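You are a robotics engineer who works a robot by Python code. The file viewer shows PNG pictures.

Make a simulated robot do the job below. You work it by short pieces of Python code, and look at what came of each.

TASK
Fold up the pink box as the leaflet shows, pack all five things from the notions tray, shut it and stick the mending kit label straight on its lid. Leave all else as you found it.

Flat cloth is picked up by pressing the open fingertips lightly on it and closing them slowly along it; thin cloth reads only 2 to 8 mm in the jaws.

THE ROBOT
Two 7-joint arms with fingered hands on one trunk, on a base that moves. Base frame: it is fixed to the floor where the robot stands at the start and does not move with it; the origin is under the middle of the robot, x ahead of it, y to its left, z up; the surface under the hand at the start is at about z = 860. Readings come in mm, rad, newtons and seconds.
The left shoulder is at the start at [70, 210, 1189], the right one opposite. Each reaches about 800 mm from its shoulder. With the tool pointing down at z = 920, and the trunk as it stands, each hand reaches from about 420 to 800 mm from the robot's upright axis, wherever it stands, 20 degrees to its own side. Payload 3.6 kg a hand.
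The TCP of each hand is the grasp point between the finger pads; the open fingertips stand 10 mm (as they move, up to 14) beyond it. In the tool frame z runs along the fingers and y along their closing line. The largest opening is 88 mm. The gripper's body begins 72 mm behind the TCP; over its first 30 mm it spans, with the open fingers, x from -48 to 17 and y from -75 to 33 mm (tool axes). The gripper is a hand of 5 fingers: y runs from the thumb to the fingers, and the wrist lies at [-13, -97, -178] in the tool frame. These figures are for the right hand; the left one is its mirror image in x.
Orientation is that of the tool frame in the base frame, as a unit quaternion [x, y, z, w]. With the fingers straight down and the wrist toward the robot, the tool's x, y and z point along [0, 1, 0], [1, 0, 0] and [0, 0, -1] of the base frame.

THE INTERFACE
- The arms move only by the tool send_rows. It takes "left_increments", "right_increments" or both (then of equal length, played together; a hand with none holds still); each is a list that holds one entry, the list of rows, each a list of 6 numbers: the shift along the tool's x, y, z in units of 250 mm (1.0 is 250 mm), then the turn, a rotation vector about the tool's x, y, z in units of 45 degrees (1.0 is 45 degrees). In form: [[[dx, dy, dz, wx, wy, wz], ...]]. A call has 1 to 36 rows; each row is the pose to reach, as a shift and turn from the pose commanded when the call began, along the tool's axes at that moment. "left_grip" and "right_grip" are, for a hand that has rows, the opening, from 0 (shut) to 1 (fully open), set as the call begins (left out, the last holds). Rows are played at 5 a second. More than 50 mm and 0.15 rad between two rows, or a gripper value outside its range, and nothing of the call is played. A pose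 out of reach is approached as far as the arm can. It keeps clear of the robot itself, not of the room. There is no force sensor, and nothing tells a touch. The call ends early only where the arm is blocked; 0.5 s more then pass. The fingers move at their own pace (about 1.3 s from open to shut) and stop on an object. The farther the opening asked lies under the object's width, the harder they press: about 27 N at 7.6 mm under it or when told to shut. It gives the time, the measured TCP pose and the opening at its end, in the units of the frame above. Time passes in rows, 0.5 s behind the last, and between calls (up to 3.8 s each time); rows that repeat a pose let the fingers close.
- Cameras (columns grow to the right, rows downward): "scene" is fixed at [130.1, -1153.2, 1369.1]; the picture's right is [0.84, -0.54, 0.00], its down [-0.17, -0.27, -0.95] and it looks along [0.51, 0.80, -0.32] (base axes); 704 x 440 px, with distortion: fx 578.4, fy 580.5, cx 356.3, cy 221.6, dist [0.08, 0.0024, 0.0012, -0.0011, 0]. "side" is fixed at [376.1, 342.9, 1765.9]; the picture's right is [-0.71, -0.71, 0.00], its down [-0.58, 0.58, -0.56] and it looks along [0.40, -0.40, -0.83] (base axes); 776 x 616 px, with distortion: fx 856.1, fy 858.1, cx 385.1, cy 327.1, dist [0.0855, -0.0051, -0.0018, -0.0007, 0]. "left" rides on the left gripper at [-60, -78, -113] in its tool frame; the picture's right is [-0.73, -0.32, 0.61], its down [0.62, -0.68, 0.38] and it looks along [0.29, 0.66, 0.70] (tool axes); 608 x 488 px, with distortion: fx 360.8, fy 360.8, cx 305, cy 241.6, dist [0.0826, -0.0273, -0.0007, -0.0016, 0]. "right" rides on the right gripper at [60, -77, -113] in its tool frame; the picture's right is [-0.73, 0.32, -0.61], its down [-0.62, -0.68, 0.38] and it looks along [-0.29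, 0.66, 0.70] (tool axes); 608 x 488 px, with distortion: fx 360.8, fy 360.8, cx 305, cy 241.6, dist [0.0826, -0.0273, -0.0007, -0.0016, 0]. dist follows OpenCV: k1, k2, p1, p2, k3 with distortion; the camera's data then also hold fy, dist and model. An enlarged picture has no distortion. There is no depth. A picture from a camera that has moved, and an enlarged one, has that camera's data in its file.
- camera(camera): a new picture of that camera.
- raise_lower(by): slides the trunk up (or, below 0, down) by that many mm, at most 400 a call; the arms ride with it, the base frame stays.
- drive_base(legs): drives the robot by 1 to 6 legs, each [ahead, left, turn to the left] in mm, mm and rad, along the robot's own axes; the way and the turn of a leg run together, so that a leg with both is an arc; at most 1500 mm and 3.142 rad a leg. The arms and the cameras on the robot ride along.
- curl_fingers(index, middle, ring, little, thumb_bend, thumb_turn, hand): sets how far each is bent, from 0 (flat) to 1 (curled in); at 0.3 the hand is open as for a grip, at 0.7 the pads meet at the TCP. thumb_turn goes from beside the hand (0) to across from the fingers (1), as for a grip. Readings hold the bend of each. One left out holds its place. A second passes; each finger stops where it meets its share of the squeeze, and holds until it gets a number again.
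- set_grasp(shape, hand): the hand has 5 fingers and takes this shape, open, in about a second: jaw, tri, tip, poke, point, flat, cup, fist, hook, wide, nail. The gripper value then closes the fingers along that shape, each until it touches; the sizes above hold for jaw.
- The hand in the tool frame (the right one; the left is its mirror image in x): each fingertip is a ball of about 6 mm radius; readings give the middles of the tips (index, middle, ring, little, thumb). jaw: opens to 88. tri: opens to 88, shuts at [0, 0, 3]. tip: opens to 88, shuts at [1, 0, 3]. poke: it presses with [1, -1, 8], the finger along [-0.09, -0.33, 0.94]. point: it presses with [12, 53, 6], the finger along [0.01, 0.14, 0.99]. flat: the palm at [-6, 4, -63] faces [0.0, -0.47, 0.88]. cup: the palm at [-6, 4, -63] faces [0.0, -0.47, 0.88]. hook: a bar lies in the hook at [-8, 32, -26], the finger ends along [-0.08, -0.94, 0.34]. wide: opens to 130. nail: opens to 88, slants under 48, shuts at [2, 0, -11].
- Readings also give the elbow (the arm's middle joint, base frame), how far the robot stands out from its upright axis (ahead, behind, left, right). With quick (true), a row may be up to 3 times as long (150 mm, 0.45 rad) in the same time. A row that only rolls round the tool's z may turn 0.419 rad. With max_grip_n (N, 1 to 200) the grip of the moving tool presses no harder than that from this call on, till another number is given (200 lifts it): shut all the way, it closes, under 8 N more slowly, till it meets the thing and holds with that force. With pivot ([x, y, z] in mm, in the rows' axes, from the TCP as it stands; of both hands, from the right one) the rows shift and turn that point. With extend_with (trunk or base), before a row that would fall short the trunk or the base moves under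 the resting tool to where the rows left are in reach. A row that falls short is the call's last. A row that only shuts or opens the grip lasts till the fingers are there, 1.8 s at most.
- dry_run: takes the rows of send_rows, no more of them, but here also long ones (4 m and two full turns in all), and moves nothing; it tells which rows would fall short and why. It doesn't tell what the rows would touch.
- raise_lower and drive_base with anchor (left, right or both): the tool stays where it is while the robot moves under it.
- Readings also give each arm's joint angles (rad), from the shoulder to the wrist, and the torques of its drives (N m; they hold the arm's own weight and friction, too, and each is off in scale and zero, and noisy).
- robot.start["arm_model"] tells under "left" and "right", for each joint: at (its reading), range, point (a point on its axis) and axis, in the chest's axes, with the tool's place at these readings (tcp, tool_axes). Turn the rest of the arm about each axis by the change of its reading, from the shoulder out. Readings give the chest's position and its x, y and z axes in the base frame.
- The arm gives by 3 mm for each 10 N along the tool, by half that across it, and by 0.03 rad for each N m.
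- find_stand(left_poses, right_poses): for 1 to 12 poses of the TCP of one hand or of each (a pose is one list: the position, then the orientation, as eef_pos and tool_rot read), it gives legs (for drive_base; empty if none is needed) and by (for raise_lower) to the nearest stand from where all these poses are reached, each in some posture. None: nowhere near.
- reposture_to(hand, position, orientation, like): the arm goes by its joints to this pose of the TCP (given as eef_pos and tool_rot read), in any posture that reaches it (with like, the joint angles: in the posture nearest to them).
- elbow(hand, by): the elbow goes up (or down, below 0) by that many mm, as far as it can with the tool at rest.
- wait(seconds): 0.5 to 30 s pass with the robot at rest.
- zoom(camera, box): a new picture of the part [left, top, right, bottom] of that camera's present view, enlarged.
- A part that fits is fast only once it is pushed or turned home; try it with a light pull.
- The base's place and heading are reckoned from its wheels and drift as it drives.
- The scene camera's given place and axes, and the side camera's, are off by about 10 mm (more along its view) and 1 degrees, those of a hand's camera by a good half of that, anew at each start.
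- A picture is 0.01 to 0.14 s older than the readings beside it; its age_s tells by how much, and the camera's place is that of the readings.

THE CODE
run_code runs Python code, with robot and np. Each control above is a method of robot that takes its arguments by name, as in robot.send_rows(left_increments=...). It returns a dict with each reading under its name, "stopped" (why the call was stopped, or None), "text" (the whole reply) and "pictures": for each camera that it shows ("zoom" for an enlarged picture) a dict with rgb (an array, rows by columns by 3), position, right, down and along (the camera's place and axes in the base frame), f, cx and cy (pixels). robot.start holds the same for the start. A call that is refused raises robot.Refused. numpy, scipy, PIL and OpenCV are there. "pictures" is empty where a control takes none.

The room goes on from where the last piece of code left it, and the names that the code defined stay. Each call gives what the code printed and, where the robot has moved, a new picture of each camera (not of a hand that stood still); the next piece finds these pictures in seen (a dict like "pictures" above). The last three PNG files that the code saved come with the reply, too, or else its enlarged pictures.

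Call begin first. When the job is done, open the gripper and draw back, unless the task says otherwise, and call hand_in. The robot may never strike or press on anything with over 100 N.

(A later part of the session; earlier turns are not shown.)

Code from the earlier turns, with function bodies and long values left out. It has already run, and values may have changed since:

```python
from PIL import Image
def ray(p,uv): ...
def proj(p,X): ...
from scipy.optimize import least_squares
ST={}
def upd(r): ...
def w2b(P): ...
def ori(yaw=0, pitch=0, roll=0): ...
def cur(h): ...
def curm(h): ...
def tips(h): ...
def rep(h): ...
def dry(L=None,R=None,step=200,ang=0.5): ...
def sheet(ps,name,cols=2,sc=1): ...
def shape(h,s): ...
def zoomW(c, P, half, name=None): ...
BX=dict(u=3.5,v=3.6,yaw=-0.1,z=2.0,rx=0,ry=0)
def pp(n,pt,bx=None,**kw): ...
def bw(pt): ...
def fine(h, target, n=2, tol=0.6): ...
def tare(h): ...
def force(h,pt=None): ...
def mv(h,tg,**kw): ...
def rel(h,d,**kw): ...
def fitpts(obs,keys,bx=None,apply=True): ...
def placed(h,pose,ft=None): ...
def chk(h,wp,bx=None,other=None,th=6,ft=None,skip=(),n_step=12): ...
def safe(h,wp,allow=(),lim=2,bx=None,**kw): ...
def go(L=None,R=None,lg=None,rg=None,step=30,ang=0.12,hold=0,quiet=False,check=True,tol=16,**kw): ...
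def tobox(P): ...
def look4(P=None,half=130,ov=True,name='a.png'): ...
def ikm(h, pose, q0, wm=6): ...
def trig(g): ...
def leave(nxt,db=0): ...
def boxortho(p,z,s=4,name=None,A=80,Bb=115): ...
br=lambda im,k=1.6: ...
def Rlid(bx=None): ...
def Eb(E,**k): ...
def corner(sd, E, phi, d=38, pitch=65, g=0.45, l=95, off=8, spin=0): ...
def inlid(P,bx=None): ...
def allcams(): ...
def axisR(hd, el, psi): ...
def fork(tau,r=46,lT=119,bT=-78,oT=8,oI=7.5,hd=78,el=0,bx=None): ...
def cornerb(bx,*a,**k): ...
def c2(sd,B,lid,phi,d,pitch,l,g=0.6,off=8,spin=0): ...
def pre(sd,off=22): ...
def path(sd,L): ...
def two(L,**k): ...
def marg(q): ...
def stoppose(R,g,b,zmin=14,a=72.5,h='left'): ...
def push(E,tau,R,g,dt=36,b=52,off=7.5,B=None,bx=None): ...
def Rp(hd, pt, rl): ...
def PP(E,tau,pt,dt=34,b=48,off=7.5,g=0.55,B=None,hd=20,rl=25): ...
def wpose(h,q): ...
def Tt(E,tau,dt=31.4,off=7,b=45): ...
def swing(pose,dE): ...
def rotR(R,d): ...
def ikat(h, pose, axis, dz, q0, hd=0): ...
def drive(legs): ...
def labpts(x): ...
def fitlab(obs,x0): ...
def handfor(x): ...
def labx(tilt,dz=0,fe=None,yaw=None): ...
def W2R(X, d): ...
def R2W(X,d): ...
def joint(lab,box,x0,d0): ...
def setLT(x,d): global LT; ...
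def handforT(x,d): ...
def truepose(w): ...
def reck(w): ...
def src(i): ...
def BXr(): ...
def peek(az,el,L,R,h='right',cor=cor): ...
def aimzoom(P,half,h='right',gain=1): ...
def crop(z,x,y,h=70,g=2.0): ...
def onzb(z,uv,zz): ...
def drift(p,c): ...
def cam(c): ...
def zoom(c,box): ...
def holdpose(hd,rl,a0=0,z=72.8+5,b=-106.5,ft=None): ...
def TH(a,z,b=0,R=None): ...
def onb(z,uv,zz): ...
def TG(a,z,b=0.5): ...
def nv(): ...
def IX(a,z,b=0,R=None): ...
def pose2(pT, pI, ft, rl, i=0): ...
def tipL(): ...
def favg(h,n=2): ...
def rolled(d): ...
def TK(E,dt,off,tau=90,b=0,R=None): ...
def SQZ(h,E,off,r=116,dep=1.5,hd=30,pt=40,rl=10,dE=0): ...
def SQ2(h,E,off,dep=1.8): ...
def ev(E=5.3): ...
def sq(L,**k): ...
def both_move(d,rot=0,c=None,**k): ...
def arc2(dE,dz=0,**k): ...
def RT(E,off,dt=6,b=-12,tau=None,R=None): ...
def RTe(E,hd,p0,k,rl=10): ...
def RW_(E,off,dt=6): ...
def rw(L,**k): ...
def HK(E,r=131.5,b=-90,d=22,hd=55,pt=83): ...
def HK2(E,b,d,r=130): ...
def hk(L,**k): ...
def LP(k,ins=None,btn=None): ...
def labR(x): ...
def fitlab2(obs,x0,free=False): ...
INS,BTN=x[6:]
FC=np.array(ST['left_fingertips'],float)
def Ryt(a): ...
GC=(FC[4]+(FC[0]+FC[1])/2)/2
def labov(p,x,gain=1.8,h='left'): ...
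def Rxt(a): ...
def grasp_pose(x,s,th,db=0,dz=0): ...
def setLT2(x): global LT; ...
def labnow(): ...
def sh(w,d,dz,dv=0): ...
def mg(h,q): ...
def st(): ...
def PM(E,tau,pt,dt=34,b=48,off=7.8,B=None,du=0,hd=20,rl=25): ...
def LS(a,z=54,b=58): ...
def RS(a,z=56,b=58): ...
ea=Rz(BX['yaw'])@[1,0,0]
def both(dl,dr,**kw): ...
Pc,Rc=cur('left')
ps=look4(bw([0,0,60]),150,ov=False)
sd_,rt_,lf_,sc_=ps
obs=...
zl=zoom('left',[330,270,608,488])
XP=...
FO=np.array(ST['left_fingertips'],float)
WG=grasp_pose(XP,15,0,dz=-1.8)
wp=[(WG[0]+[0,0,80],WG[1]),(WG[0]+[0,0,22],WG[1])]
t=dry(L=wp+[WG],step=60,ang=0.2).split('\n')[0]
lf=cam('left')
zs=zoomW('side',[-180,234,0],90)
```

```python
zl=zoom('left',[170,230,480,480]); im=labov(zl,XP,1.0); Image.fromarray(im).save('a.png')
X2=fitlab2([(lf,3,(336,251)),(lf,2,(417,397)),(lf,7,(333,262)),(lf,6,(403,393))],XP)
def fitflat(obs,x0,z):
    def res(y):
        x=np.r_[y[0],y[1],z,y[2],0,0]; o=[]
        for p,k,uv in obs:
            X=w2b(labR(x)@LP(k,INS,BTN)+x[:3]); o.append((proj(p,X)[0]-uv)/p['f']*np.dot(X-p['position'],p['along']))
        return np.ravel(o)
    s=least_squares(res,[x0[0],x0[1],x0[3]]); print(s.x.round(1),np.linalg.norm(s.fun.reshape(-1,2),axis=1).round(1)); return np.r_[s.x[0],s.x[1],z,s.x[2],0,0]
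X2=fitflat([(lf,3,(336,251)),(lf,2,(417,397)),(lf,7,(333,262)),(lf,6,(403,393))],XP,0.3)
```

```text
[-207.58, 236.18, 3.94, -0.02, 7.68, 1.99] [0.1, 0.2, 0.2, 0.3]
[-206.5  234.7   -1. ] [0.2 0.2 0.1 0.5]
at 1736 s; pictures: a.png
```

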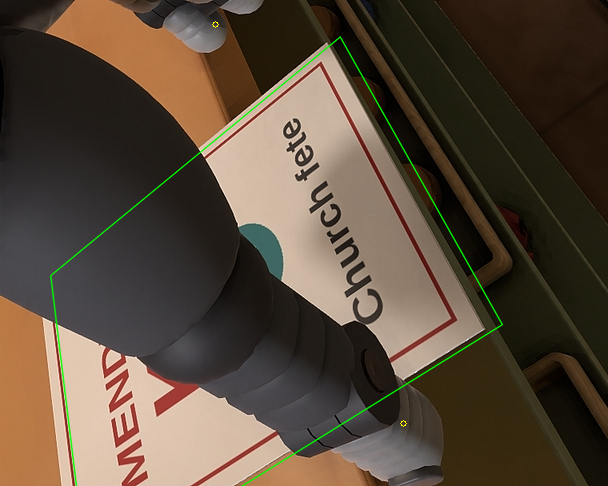

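```python
XP=np.array([-207.3,235.0,0.3,-1.2,0,0])
WG=grasp_pose(XP,15,0,dz=-1.8,db=0.8)
OL=cur('left')[0]-curm('left')[0]; tare('left')
go(L=[(WG[0]+OL+[0,0,12],WG[1]),(WG[0]+OL+[0,0,3],WG[1])],step=4,hold=1,quiet=True); print(force('left').round(1))
go(L=[(WG[0]+OL,WG[1])],step=2,hold=1,quiet=True); fine('left',WG); rep('left'); print(force('left').round(1))
print(((tips('left')[[0,1,4]]-XP[:3])@labR(XP)).round(1))
lf=cam('left'); zl=zoom('left',[200,170,520,430])
sheet([labov(lf,XP,1.2),labov(zl,XP,1.3)],'a.png')
```

```text
[-0.3 -0.1  1. ]
left P [-192.8  233.9    1.1] err [ 0.7 -1.2 -0.2] rerr [0.2 0.1 0.1] w 88.1 q [0.87, 1.47, -1.4, 1.7, 2.21, -1.02, -1.72] elb [-430.2  376.8  321.7]
[ 0.8 -0.7 -0.5]
[[  7.7 -50.5  -0. ]
 [ 21.3 -51.1  -2.5]
 [ 15.6  49.4  -1.4]]
at 1739 s; pictures: scene, left, side, a.png
```

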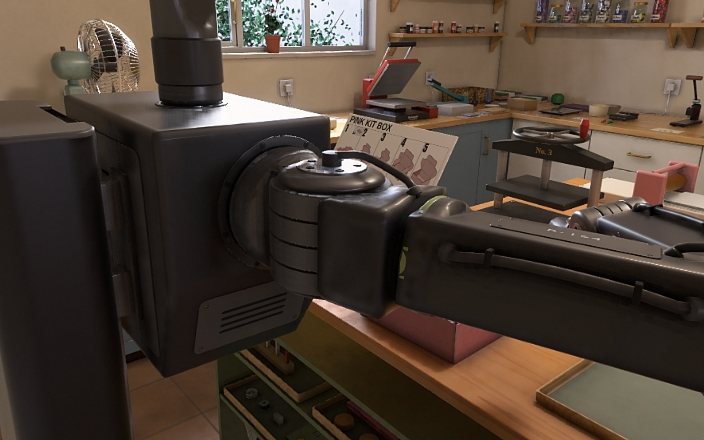

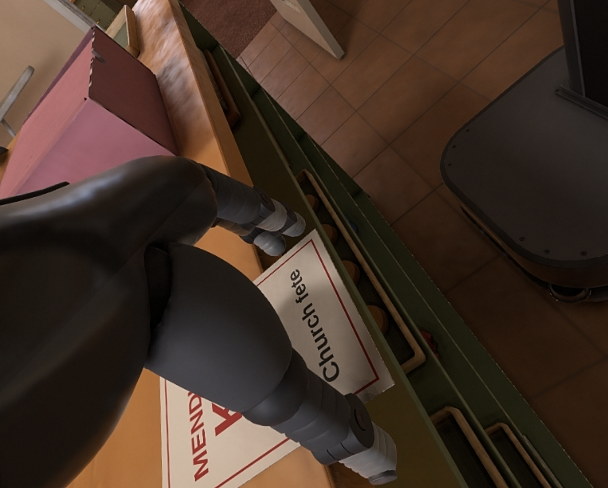

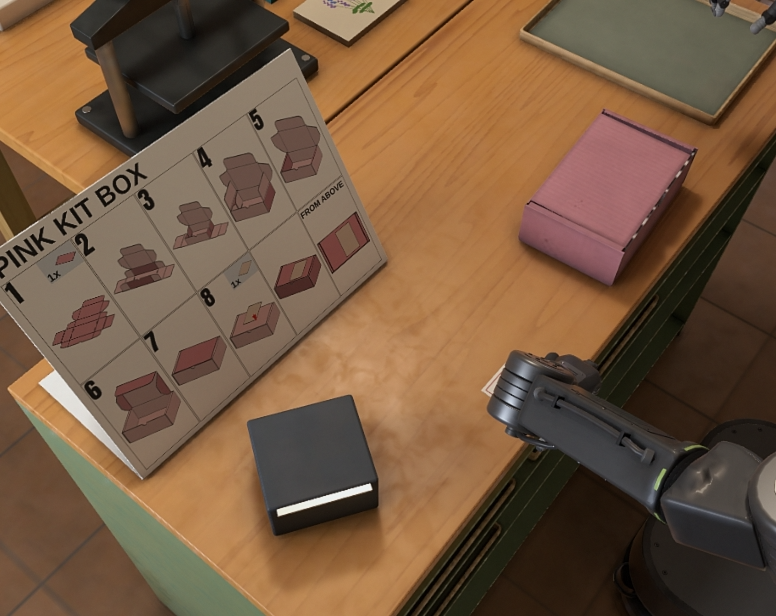

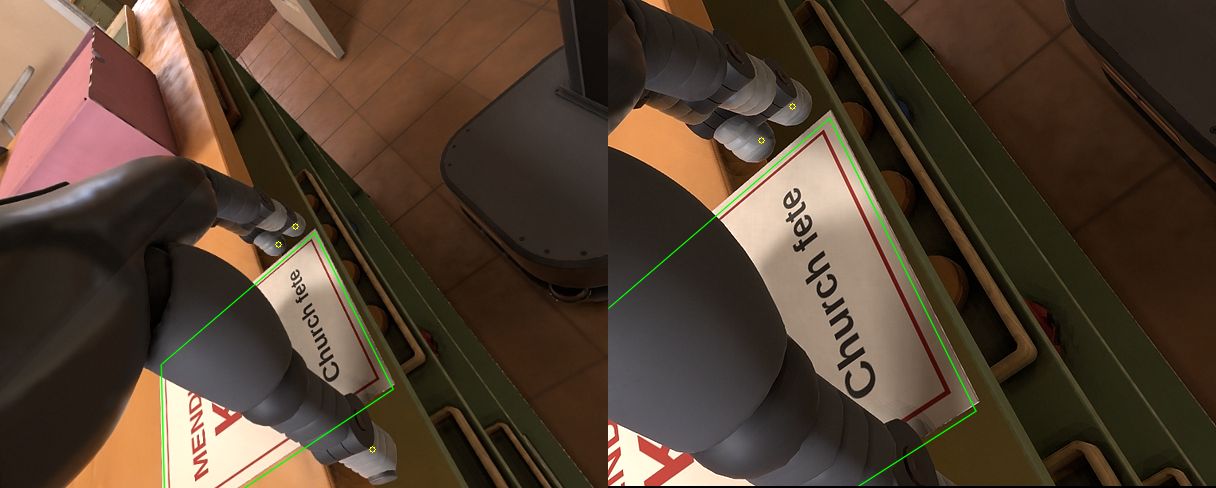

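```python
rel('left',[0,-0.5,-0.6],hold=1,quiet=True)
go(L=[cur('left')],lg=0.72,hold=10,max_grip_n=3,quiet=True)
print(((tips('left')[[0,1,4]]-XP[:3])@labR(XP)).round(1),ST['left_grip_width'],ST['left_bend'])
lf=cam('left'); zl=zoom('left',[200,170,520,430])
sheet([labov(lf,XP,1.2),labov(zl,XP,1.3)],'a.png')
```

```text
[[  6.4 -43.4  -1. ]
 [ 20.8 -40.3  -1.9]
 [ 13.5  42.5  -2.5]] 69.3 [0.37, 0.39, 0.99, 0.99, 0.39, 0.98]
at 1742 s; pictures: scene, left, side, a.png
```

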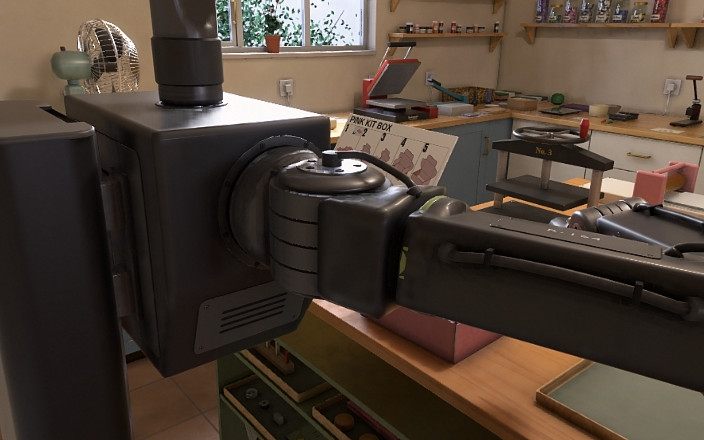

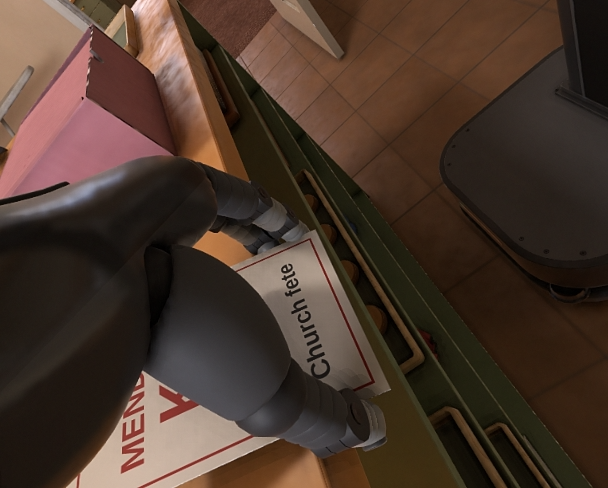

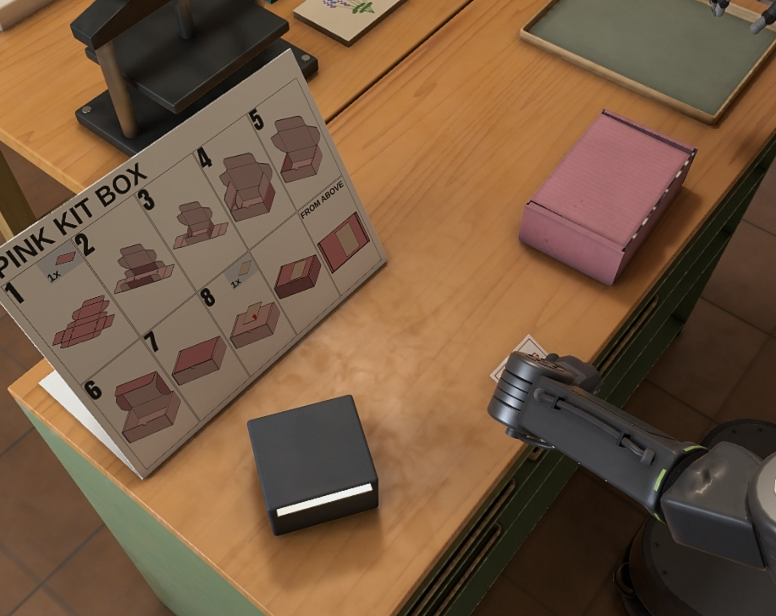

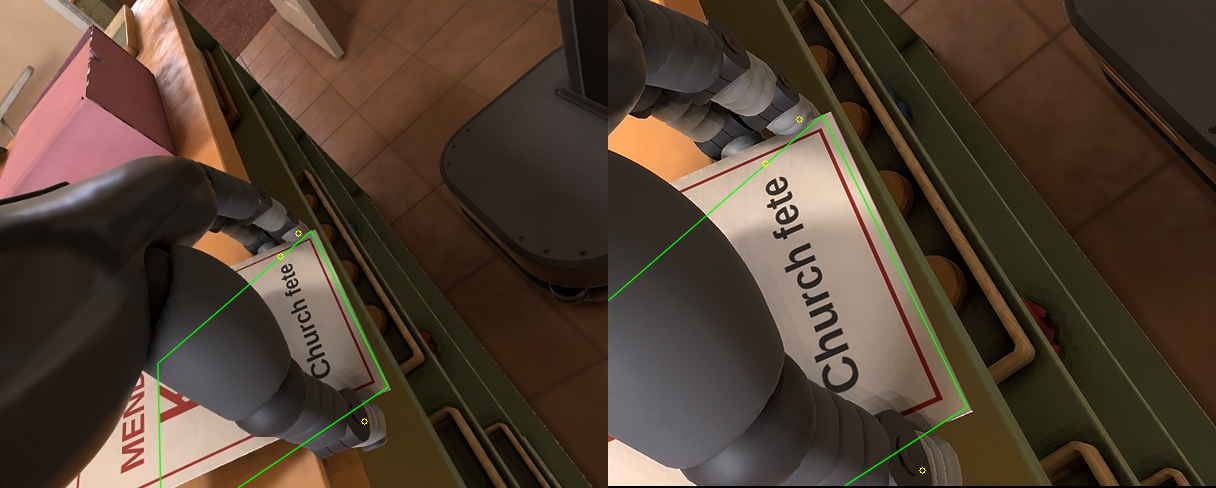

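```python
zs=zoomW('side',[-130,230,20],70); zl2=zoom('left',[40,300,300,488])
sheet([br(zl['rgb'],1.4),br(zs['rgb'],1.3),br(zl2['rgb'],1.4)],'a.png'); print(zl['rgb'].shape,zs['rgb'].shape,zl2['rgb'].shape)
```

```text
(486, 608, 3) (616, 776, 3) (486, 608, 3)
at 1742 s; pictures: a.png
```

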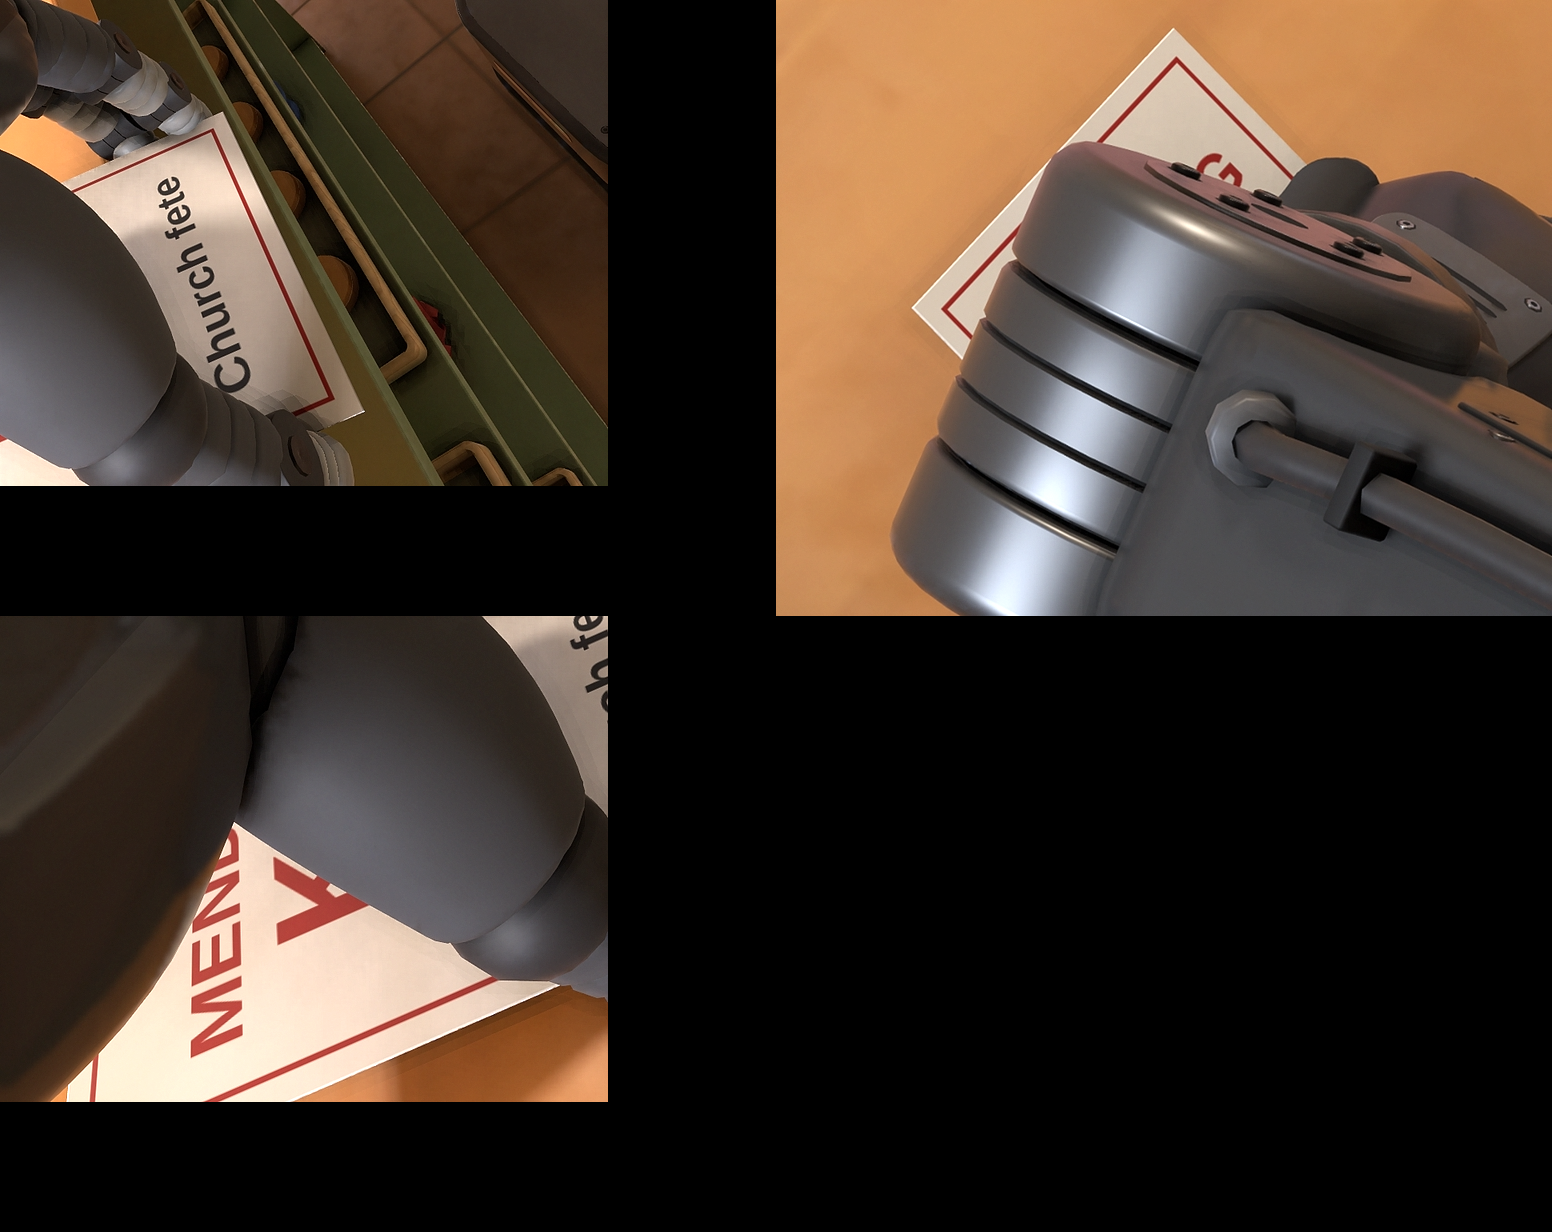

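```python
obs=[(zl,3,(223,113)),(zl,2,(364,412)),(zl,7,(213,129)),(zl,6,(333,399)),(zs,0,(1173-776+8,28+3)),(zs,1,(912-776+8,308+3)),(zs,4,(1177-776+8,59+3)),(zs,5,(943-776+8,310+3))]
XH=fitlab2(obs,np.array([-207,235,-2,-1,-15,0.]))
print(((tips('left')[[0,1,4]]-XH[:3])@labR(XH)).round(1)); print(labpts(XH).round(1))
setLT2(XH)
q0=np.array(ST['left_joint angles'])
for pit in (0,5):
    x=np.r_[bw([-55,-20,0])[:2],78,BX['yaw'],pit,0]; w=handfor(x)
    for d,dz in ((0,0),(0,60),(0,120),(50,60)):
        q,e=ikm('left',sh(w,d,dz),q0); print(pit,d,dz,np.round(q,2),round(e,1),mg('left',q))
    print(tobox(w[0]+np.array(ST['left_fingertips'])@w[1].T).round(1).tolist())
sheet([labov(zl,XH,1.3),labov(zs,XH,1.2),labov(zl2,XH,1.3)],'a.png')
```

```text
[-208.38, 235.6, -1.35, -2.66, -22.19, -1.66] [0.5, 0.3, 0.3, 0.0, 0.3, 0.0, 0.4, 0.2]
[[  8.2 -43.6  -3.9]
 [ 21.1 -40.  -10.1]
 [ 12.2  42.5  -4.7]]
[[-104.7  192.5   42.9]
 [-100.3  268.9   40.9]
 [-206.2  273.8   -2.4]
 [-210.6  197.4   -0.3]]
0 0 0 [ 1.3  0.6 -1.6  1.5  2.1 -1.1 -0.7] 0.0 0.34
0 0 60 [ 1.2  0.6 -1.6  1.4  2.  -1.1 -0.7] 0.0 0.37
0 0 120 [ 1.1  0.5 -1.5  1.3  2.  -1.  -0.9] 0.0 0.38
0 50 60 [ 1.1  0.7 -1.6  1.7  1.9 -1.  -0.6] 0.0 0.44
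[[-46.8, -63.6, 74.1], [-33.9, -60.0, 67.9], [-2.3, -13.8, 113.7], [6.8, -11.5, 114.4], [-42.8, 22.5, 73.3]]
5 0 0 [ 1.3  0.6 -1.6  1.4  2.2 -1.1 -0.7] 0.0 0.28
5 0 60 [ 1.2  0.5 -1.6  1.3  2.1 -1.1 -0.8] 0.0 0.31
5 0 120 [ 1.1  0.5 -1.6  1.2  2.1 -1.1 -0.9] 0.0 0.31
5 50 60 [ 1.2  0.6 -1.6  1.6  2.  -1.  -0.6] 0.0 0.39
[[-47.2, -63.6, 73.4], [-34.9, -60.0, 66.1], [0.6, -13.8, 109.0], [9.7, -11.5, 108.9], [-43.2, 22.5, 72.3]]
at 1742 s; pictures: a.png
```

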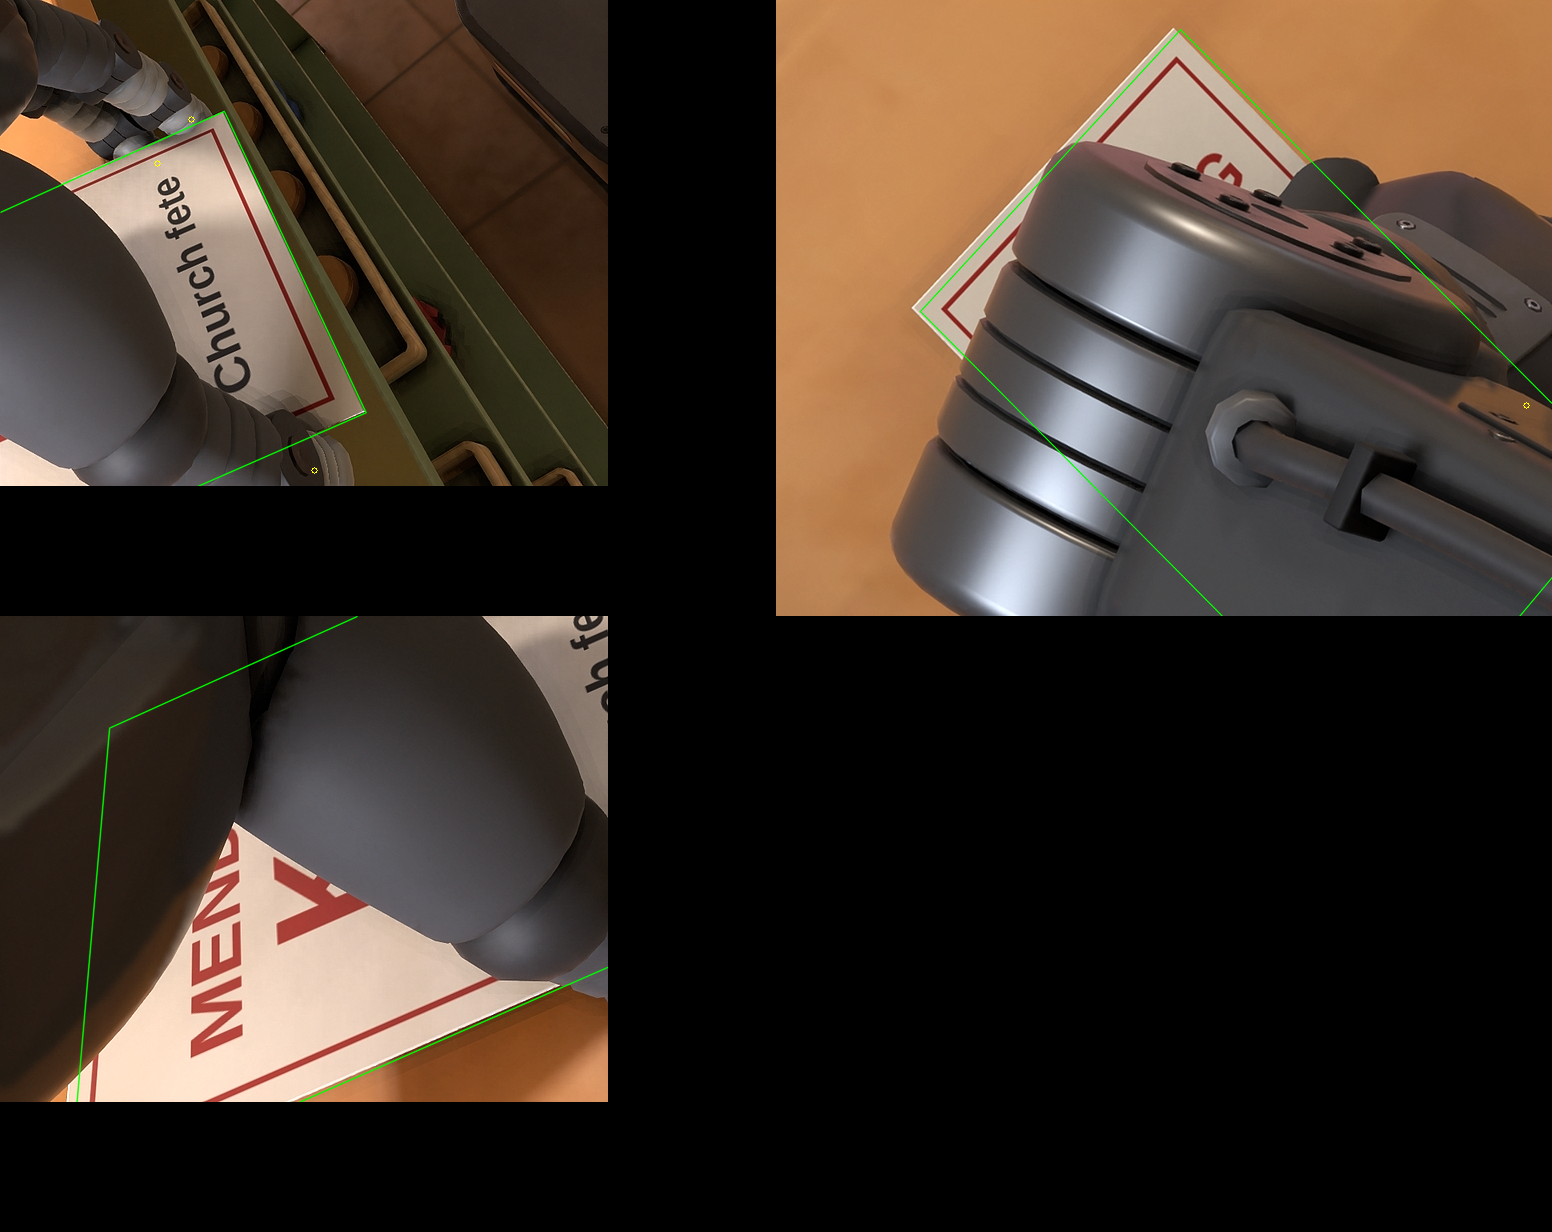

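```python
r=upd(robot.curl_fingers(middle=0.28,hand='left')); print(r['left_bend'],r['left_grip_width'])
a0=cam('left')
r=upd(robot.curl_fingers(middle=0.08,hand='left')); print(r['left_bend'],r['left_fingertips'])
a1=cam('left'); upd(robot.wait(seconds=4.0)); a2=cam('left')
print(((tips('left')[[0,1,4]]-XH[:3])@labR(XH)).round(1))
sheet([labov(a,XH,1.3) for a in (a0,a1,a2)],'a.png')
```

```text
[0.37, 0.34, 0.99, 0.99, 0.39, 0.98] 69.9
[0.37, 0.28, 0.99, 0.99, 0.4, 0.98] [[-6.9, 43.8, 2.9], [9.0, 52.7, 3.7], [21.4, -5.0, -50.5], [29.6, -7.0, -54.5], [-1.4, -42.7, 1.6]]
[[  8.2 -43.6  -3.8]
 [ 22.6 -52.6 -10.7]
 [ 10.7  43.   -3.5]]
at 1748 s; pictures: scene, side, a.png
```

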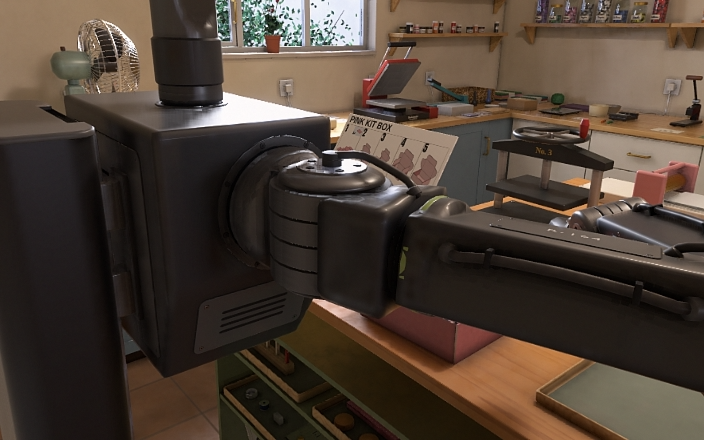

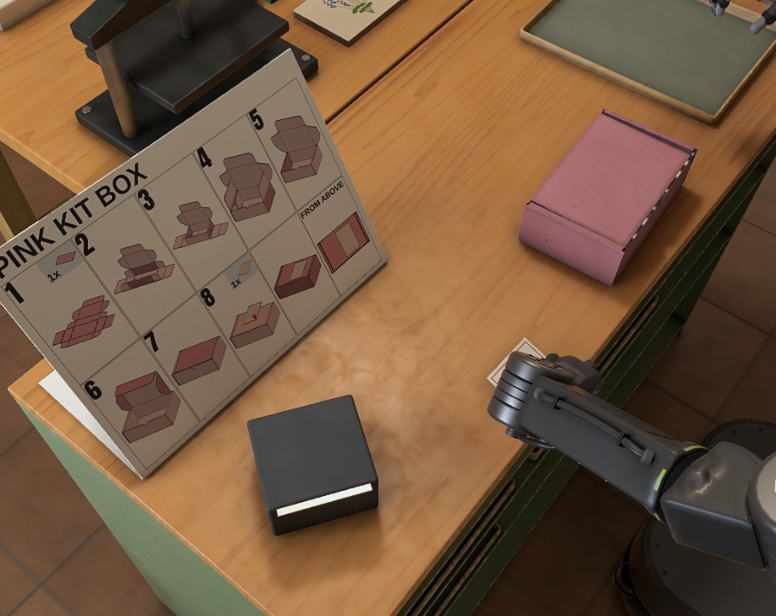

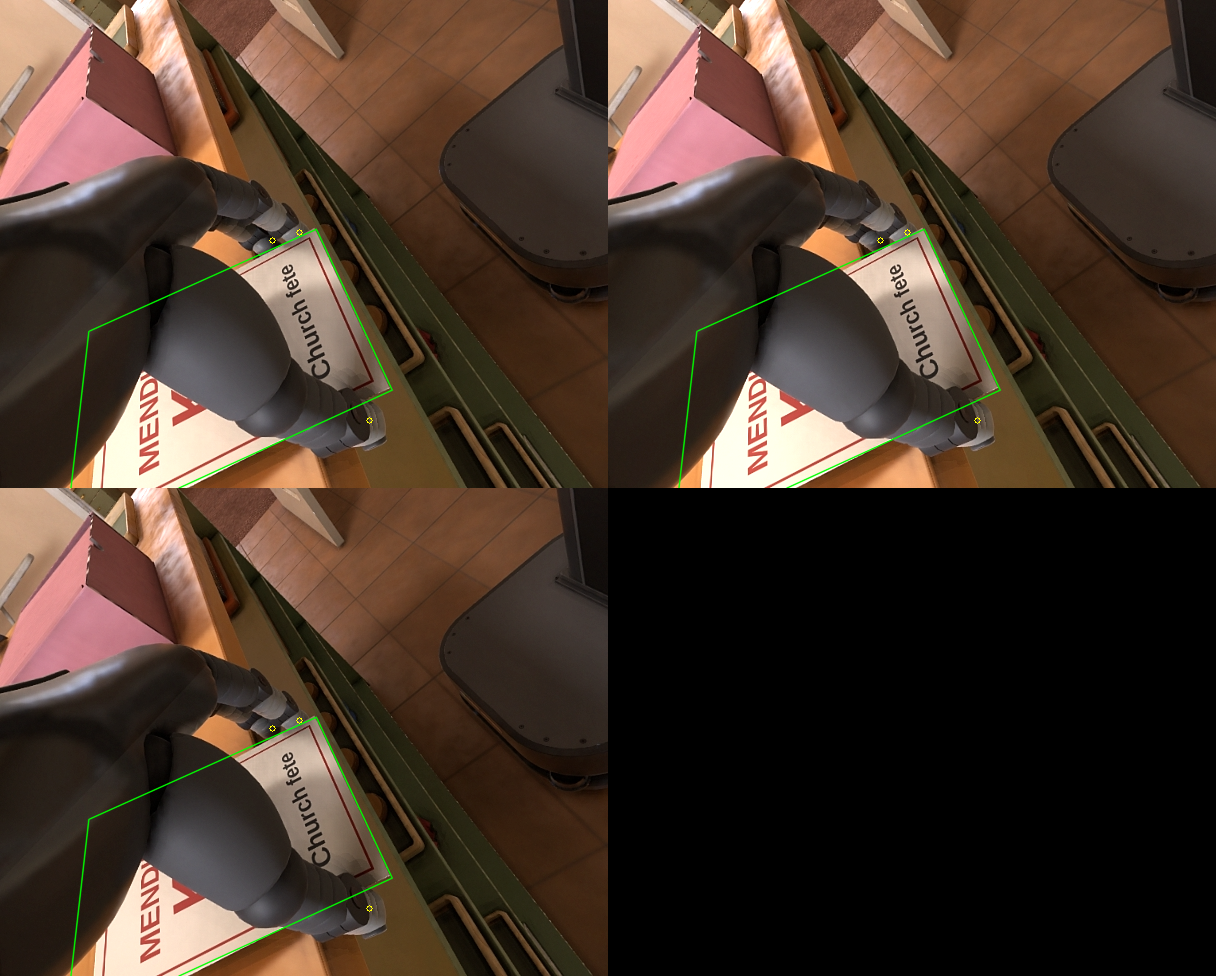

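```python
rel('left',[0,0,12],step=3,hold=1,quiet=True); rel('left',[45,0,6],step=6,hold=1,quiet=True)
for k in range(4):
    r=upd(robot.curl_fingers(middle=0.05,hand='left')); print(r['left_bend'],r['left_fingertips'][1],r['left_grip_width'])
    if r['left_bend'][1]<0.12: break
zl=zoom('left',[200,170,520,430]); zs=zoomW('side',[-90,230,40],80); zl2=zoom('left',[40,300,300,488]); lf=cam('left')
sheet([br(zl['rgb'],1.4),br(zs['rgb'],1.3),br(zl2['rgb'],1.4),labov(lf,labnow(),1.3)],'a.png')
```

```text
[0.36, 0.23, 0.99, 0.99, 0.43, 0.98] [9.2, 59.9, 1.8] 70.0
[0.36, 0.17, 0.99, 0.99, 0.44, 0.98] [8.5, 68.0, -0.2] 70.0
[0.36, 0.11, 0.99, 0.99, 0.45, 0.97] [8.3, 75.0, -2.8] 70.0
at 1754 s; pictures: scene, left, side, a.png
```

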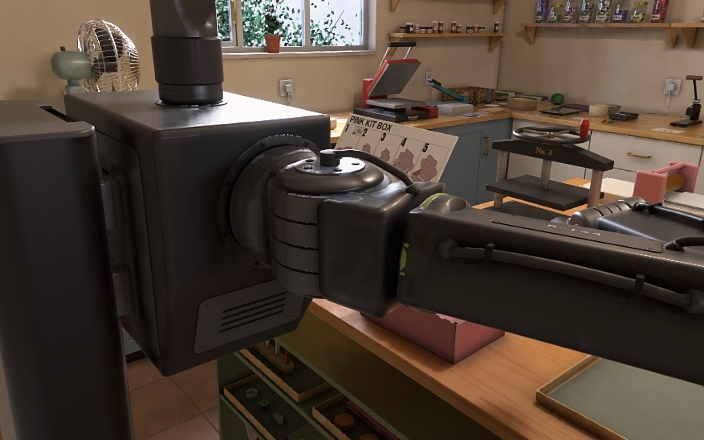

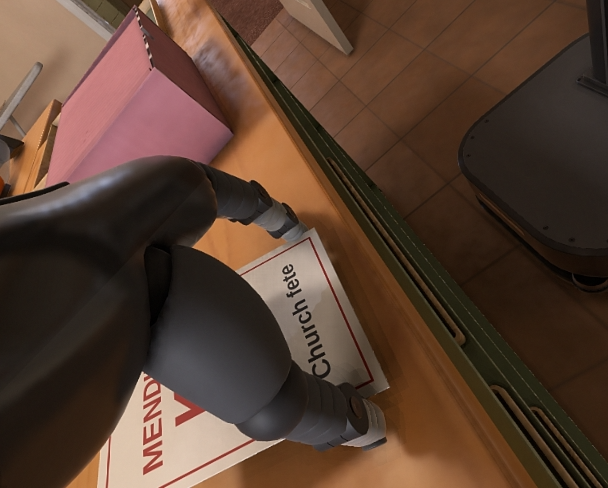

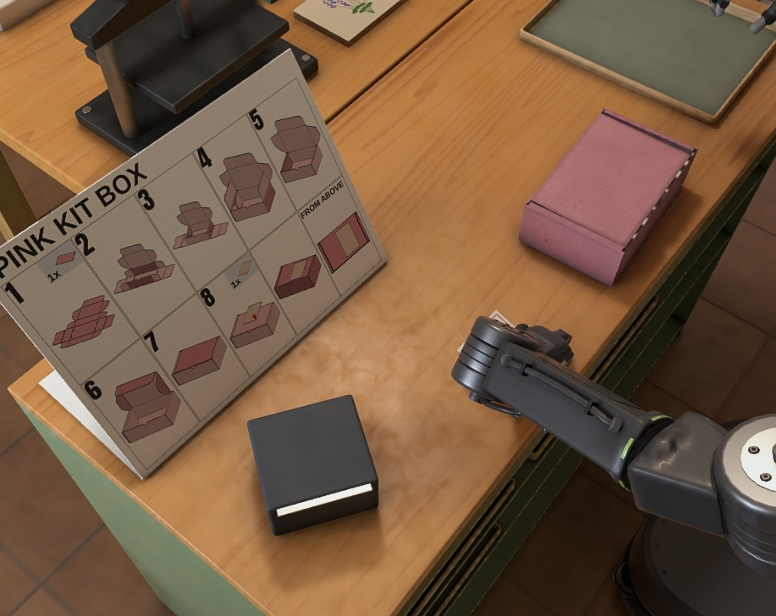

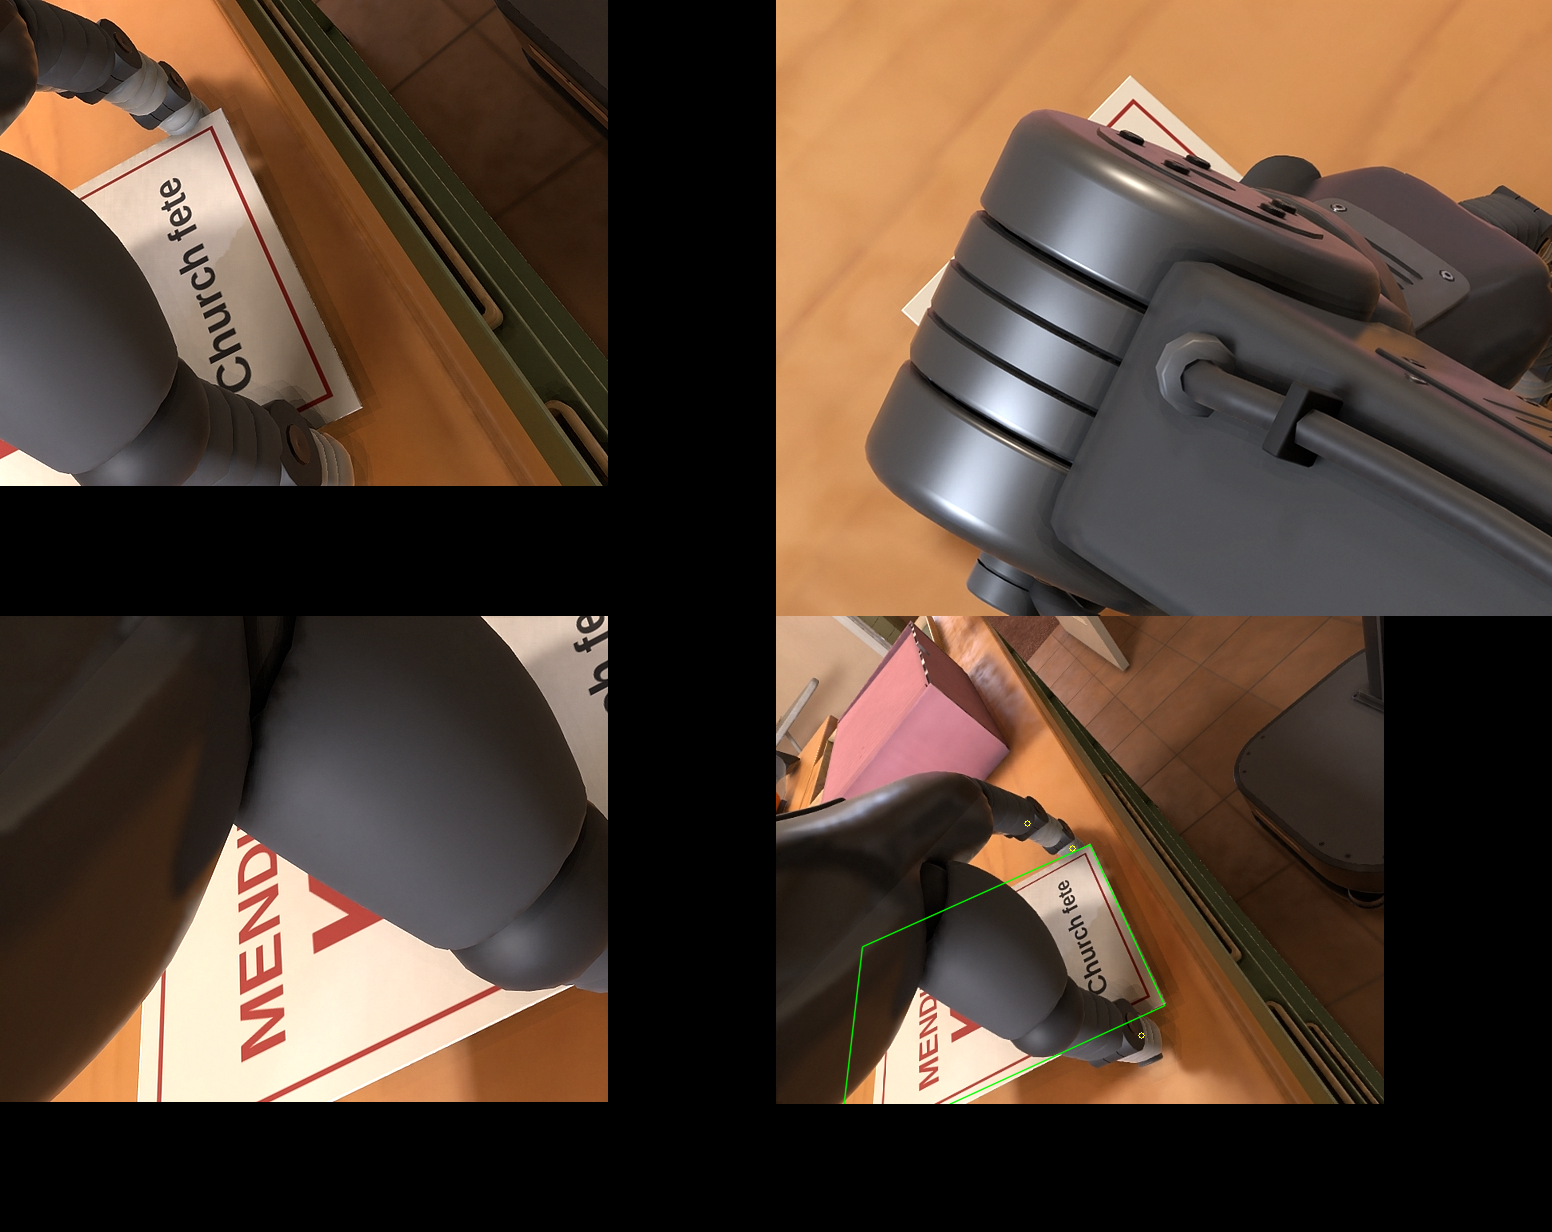

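```python
def fitlab3(obs,lines,x0):
    def res(x):
        o=[]
        for p,k,uv in obs:
            X=w2b(labR(x)@LP(k,INS,BTN)+x[:3]); o+=list((proj(p,X)[0]-uv)/p['f']*np.dot(X-p['position'],p['along']))
        for p,(k1,k2),uv in lines:
            A=w2b(labR(x)@LP(k1,INS,BTN)+x[:3]); B=w2b(labR(x)@LP(k2,INS,BTN)+x[:3]); O=np.array(p['position'],float)
            d=ray(p,[uv])[0]; n=np.cross(d,B-A); n/=np.linalg.norm(n); o.append(np.dot(A-O,n))
        return np.array(o)
    s=least_squares(res,x0,loss='soft_l1'); print(np.round(s.x,2).tolist(),np.round(s.fun,1).tolist()); return s.x
obs=[(zl,3,(221,109)),(zl,2,(362,408)),(zl,7,(212,127)),(zl,6,(332,396))]
lines=[(zl2,(0,1),(141,1003-616)),(zl2,(0,1),(138,1100-616)),(zl2,(4,5),(164,972-616)),(zl2,(4,5),(160,1100-616)),(zl2,(1,2),(565,988-616)),(zl2,(1,2),(333,1101-616)),(zl2,(5,6),(503,986-616)),(zl2,(5,6),(260,1100-616)),(zl,(0,3),(72,192)),(zl,(4,7),(80,198))]
XH=fitlab3(obs,lines,labnow())
XH2=fitlab3(obs+[(zs,0,(1130-776,76)),(zs,1,(902-776,312)),(zs,4,(1133-776,101))],lines,labnow())
print(((tips('left')[[0,1,4]]-XH[:3])@labR(XH)).round(1)); print(labpts(XH).round(1),labpts(XH2).round(1))
sheet([labov(zl,XH,1.3),labov(zs,XH,1.2),labov(zl2,XH,1.3)],'a.png')
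print('lid back',tobox(pp('lid',[139.5,0,-1.5])),'front',tobox(pp('lid',[275,0,-1.5])))
```

```text
[-162.38, 234.09, 17.46, -2.81, -15.92, -1.63] [0.1, -0.2, 0.1, 0.0, -0.0, 0.3, -0.2, -0.1, -0.2, 0.0, 0.1, 0.1, 0.1, -0.1, -0.2, 0.3, -0.5, 0.3]
[-162.61, 234.48, 18.64, -2.63, -15.13, -0.78] [-0.2, -0.2, -0.0, -0.1, -0.3, 0.3, -0.4, -0.2, 0.3, -0.1, 0.8, -0.2, 0.3, 0.0, -0.3, 0.0, -0.0, 0.2, 0.2, 0.3, 0.0, 0.7, -0.2, 0.7]
[[  9.2 -43.4  -2.9]
 [ 26.5 -74.1  -1.8]
 [ 11.8  43.2  -2.3]]
[[ -54.6  190.5   49.9]
 [ -50.2  266.9   47.8]
 [-160.2  272.3   16.4]
 [-164.6  195.9   18.5]] [[ -54.1  191.2   49. ]
 [ -50.3  267.7   48. ]
 [-160.7  272.7   18.1]
 [-164.5  196.2   19.1]]
lid back [68.   0.  73.8] front [-67.4  -0.   69.1]
at 1754 s; pictures: a.png
```

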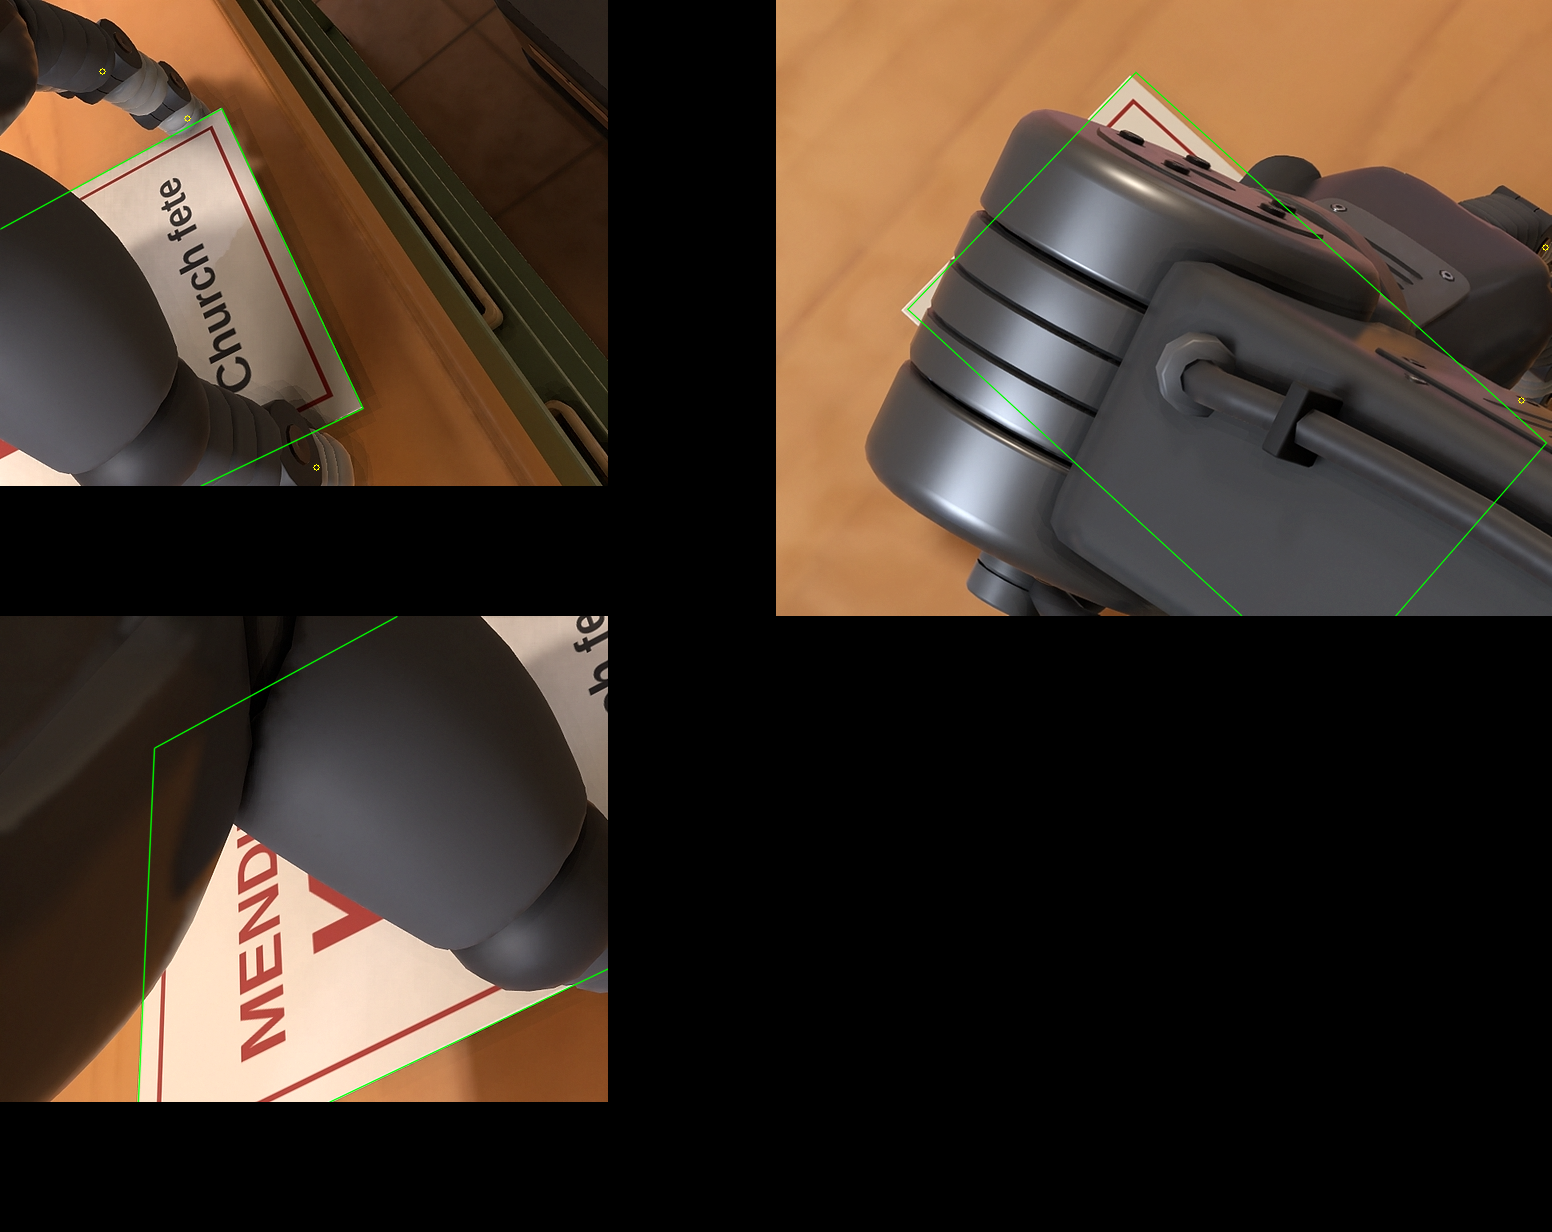

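```python
setLT2((XH+XH2)/2)
for k in range(2):
    r=upd(robot.curl_fingers(middle=0.0,hand='left')); print(r['left_bend'],r['left_fingertips'][1],r['left_grip_width'])
def XT(dz=0,pit=3.2,da=0,db=0,dy=0): return np.r_[bw([-58.5+da,-20+db,0])[:2],79.5+dz,BX['yaw']+dy,pit,0]
x0=labnow(); print(x0)
xs=[np.r_[x0[:2],70,x0[3],-8,0],np.r_[-150,200,125,0,0,0],np.r_[-135,60,135,1,2,0],XT(50),XT(35)]
wp=[handfor(x) for x in xs]
FLn=np.array(ST['left_fingertips'],float)
print(chk('left',wp,None,other=placed('right',curm('right')),ft=FLn,th=12)); t=dry(L=wp+[handfor(XT())],step=60,ang=0.2).split('\n')[0]; print(t)
w=handfor(XT()); print(tobox(w[0]+FLn@w[1].T).round(1).tolist(), tobox(labpts(XT())).round(1).tolist())
if 'every row' in t: go(L=wp,step=14,ang=0.05,hold=2)
zs=zoomW('side',bw([0,-20,90]),130)
sheet([labov(zs,labnow(),1.2),labov(cam('left'),labnow(),1.2),labov(cam('right'),labnow(),1.0)],'a.png')
```

```text
[0.36, 0.08, 0.99, 0.99, 0.45, 0.97] [9.4, 79.5, -5.8] 70.0
[0.36, 0.07, 0.99, 0.99, 0.45, 0.97] [9.4, 79.5, -5.8] 70.0
[-162.5  234.3   18.1   -2.8  -15.4   -1.1]
{}
every row is in reach
[[-49.5, -63.7, 75.9], [-30.1, -98.7, 78.8], [-7.3, -13.5, 117.6], [1.6, -11.2, 118.8], [-46.8, 23.0, 75.7]] [[55.8, -58.3, 73.1], [55.8, 18.3, 73.1], [-58.5, 18.3, 79.5], [-58.5, -58.3, 79.5]]
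left P [-105.5  -91.1  111.9] err [-1.9 -0.2  0.3] rerr [ 0.1 -0.3  0.1] w 70.0 q [1.52, 0.66, -1.78, 1.65, 2.17, -0.95, -0.65] elb [-222.2  235.4  346.7]
at 1763 s; pictures: scene, left, side, a.png
```

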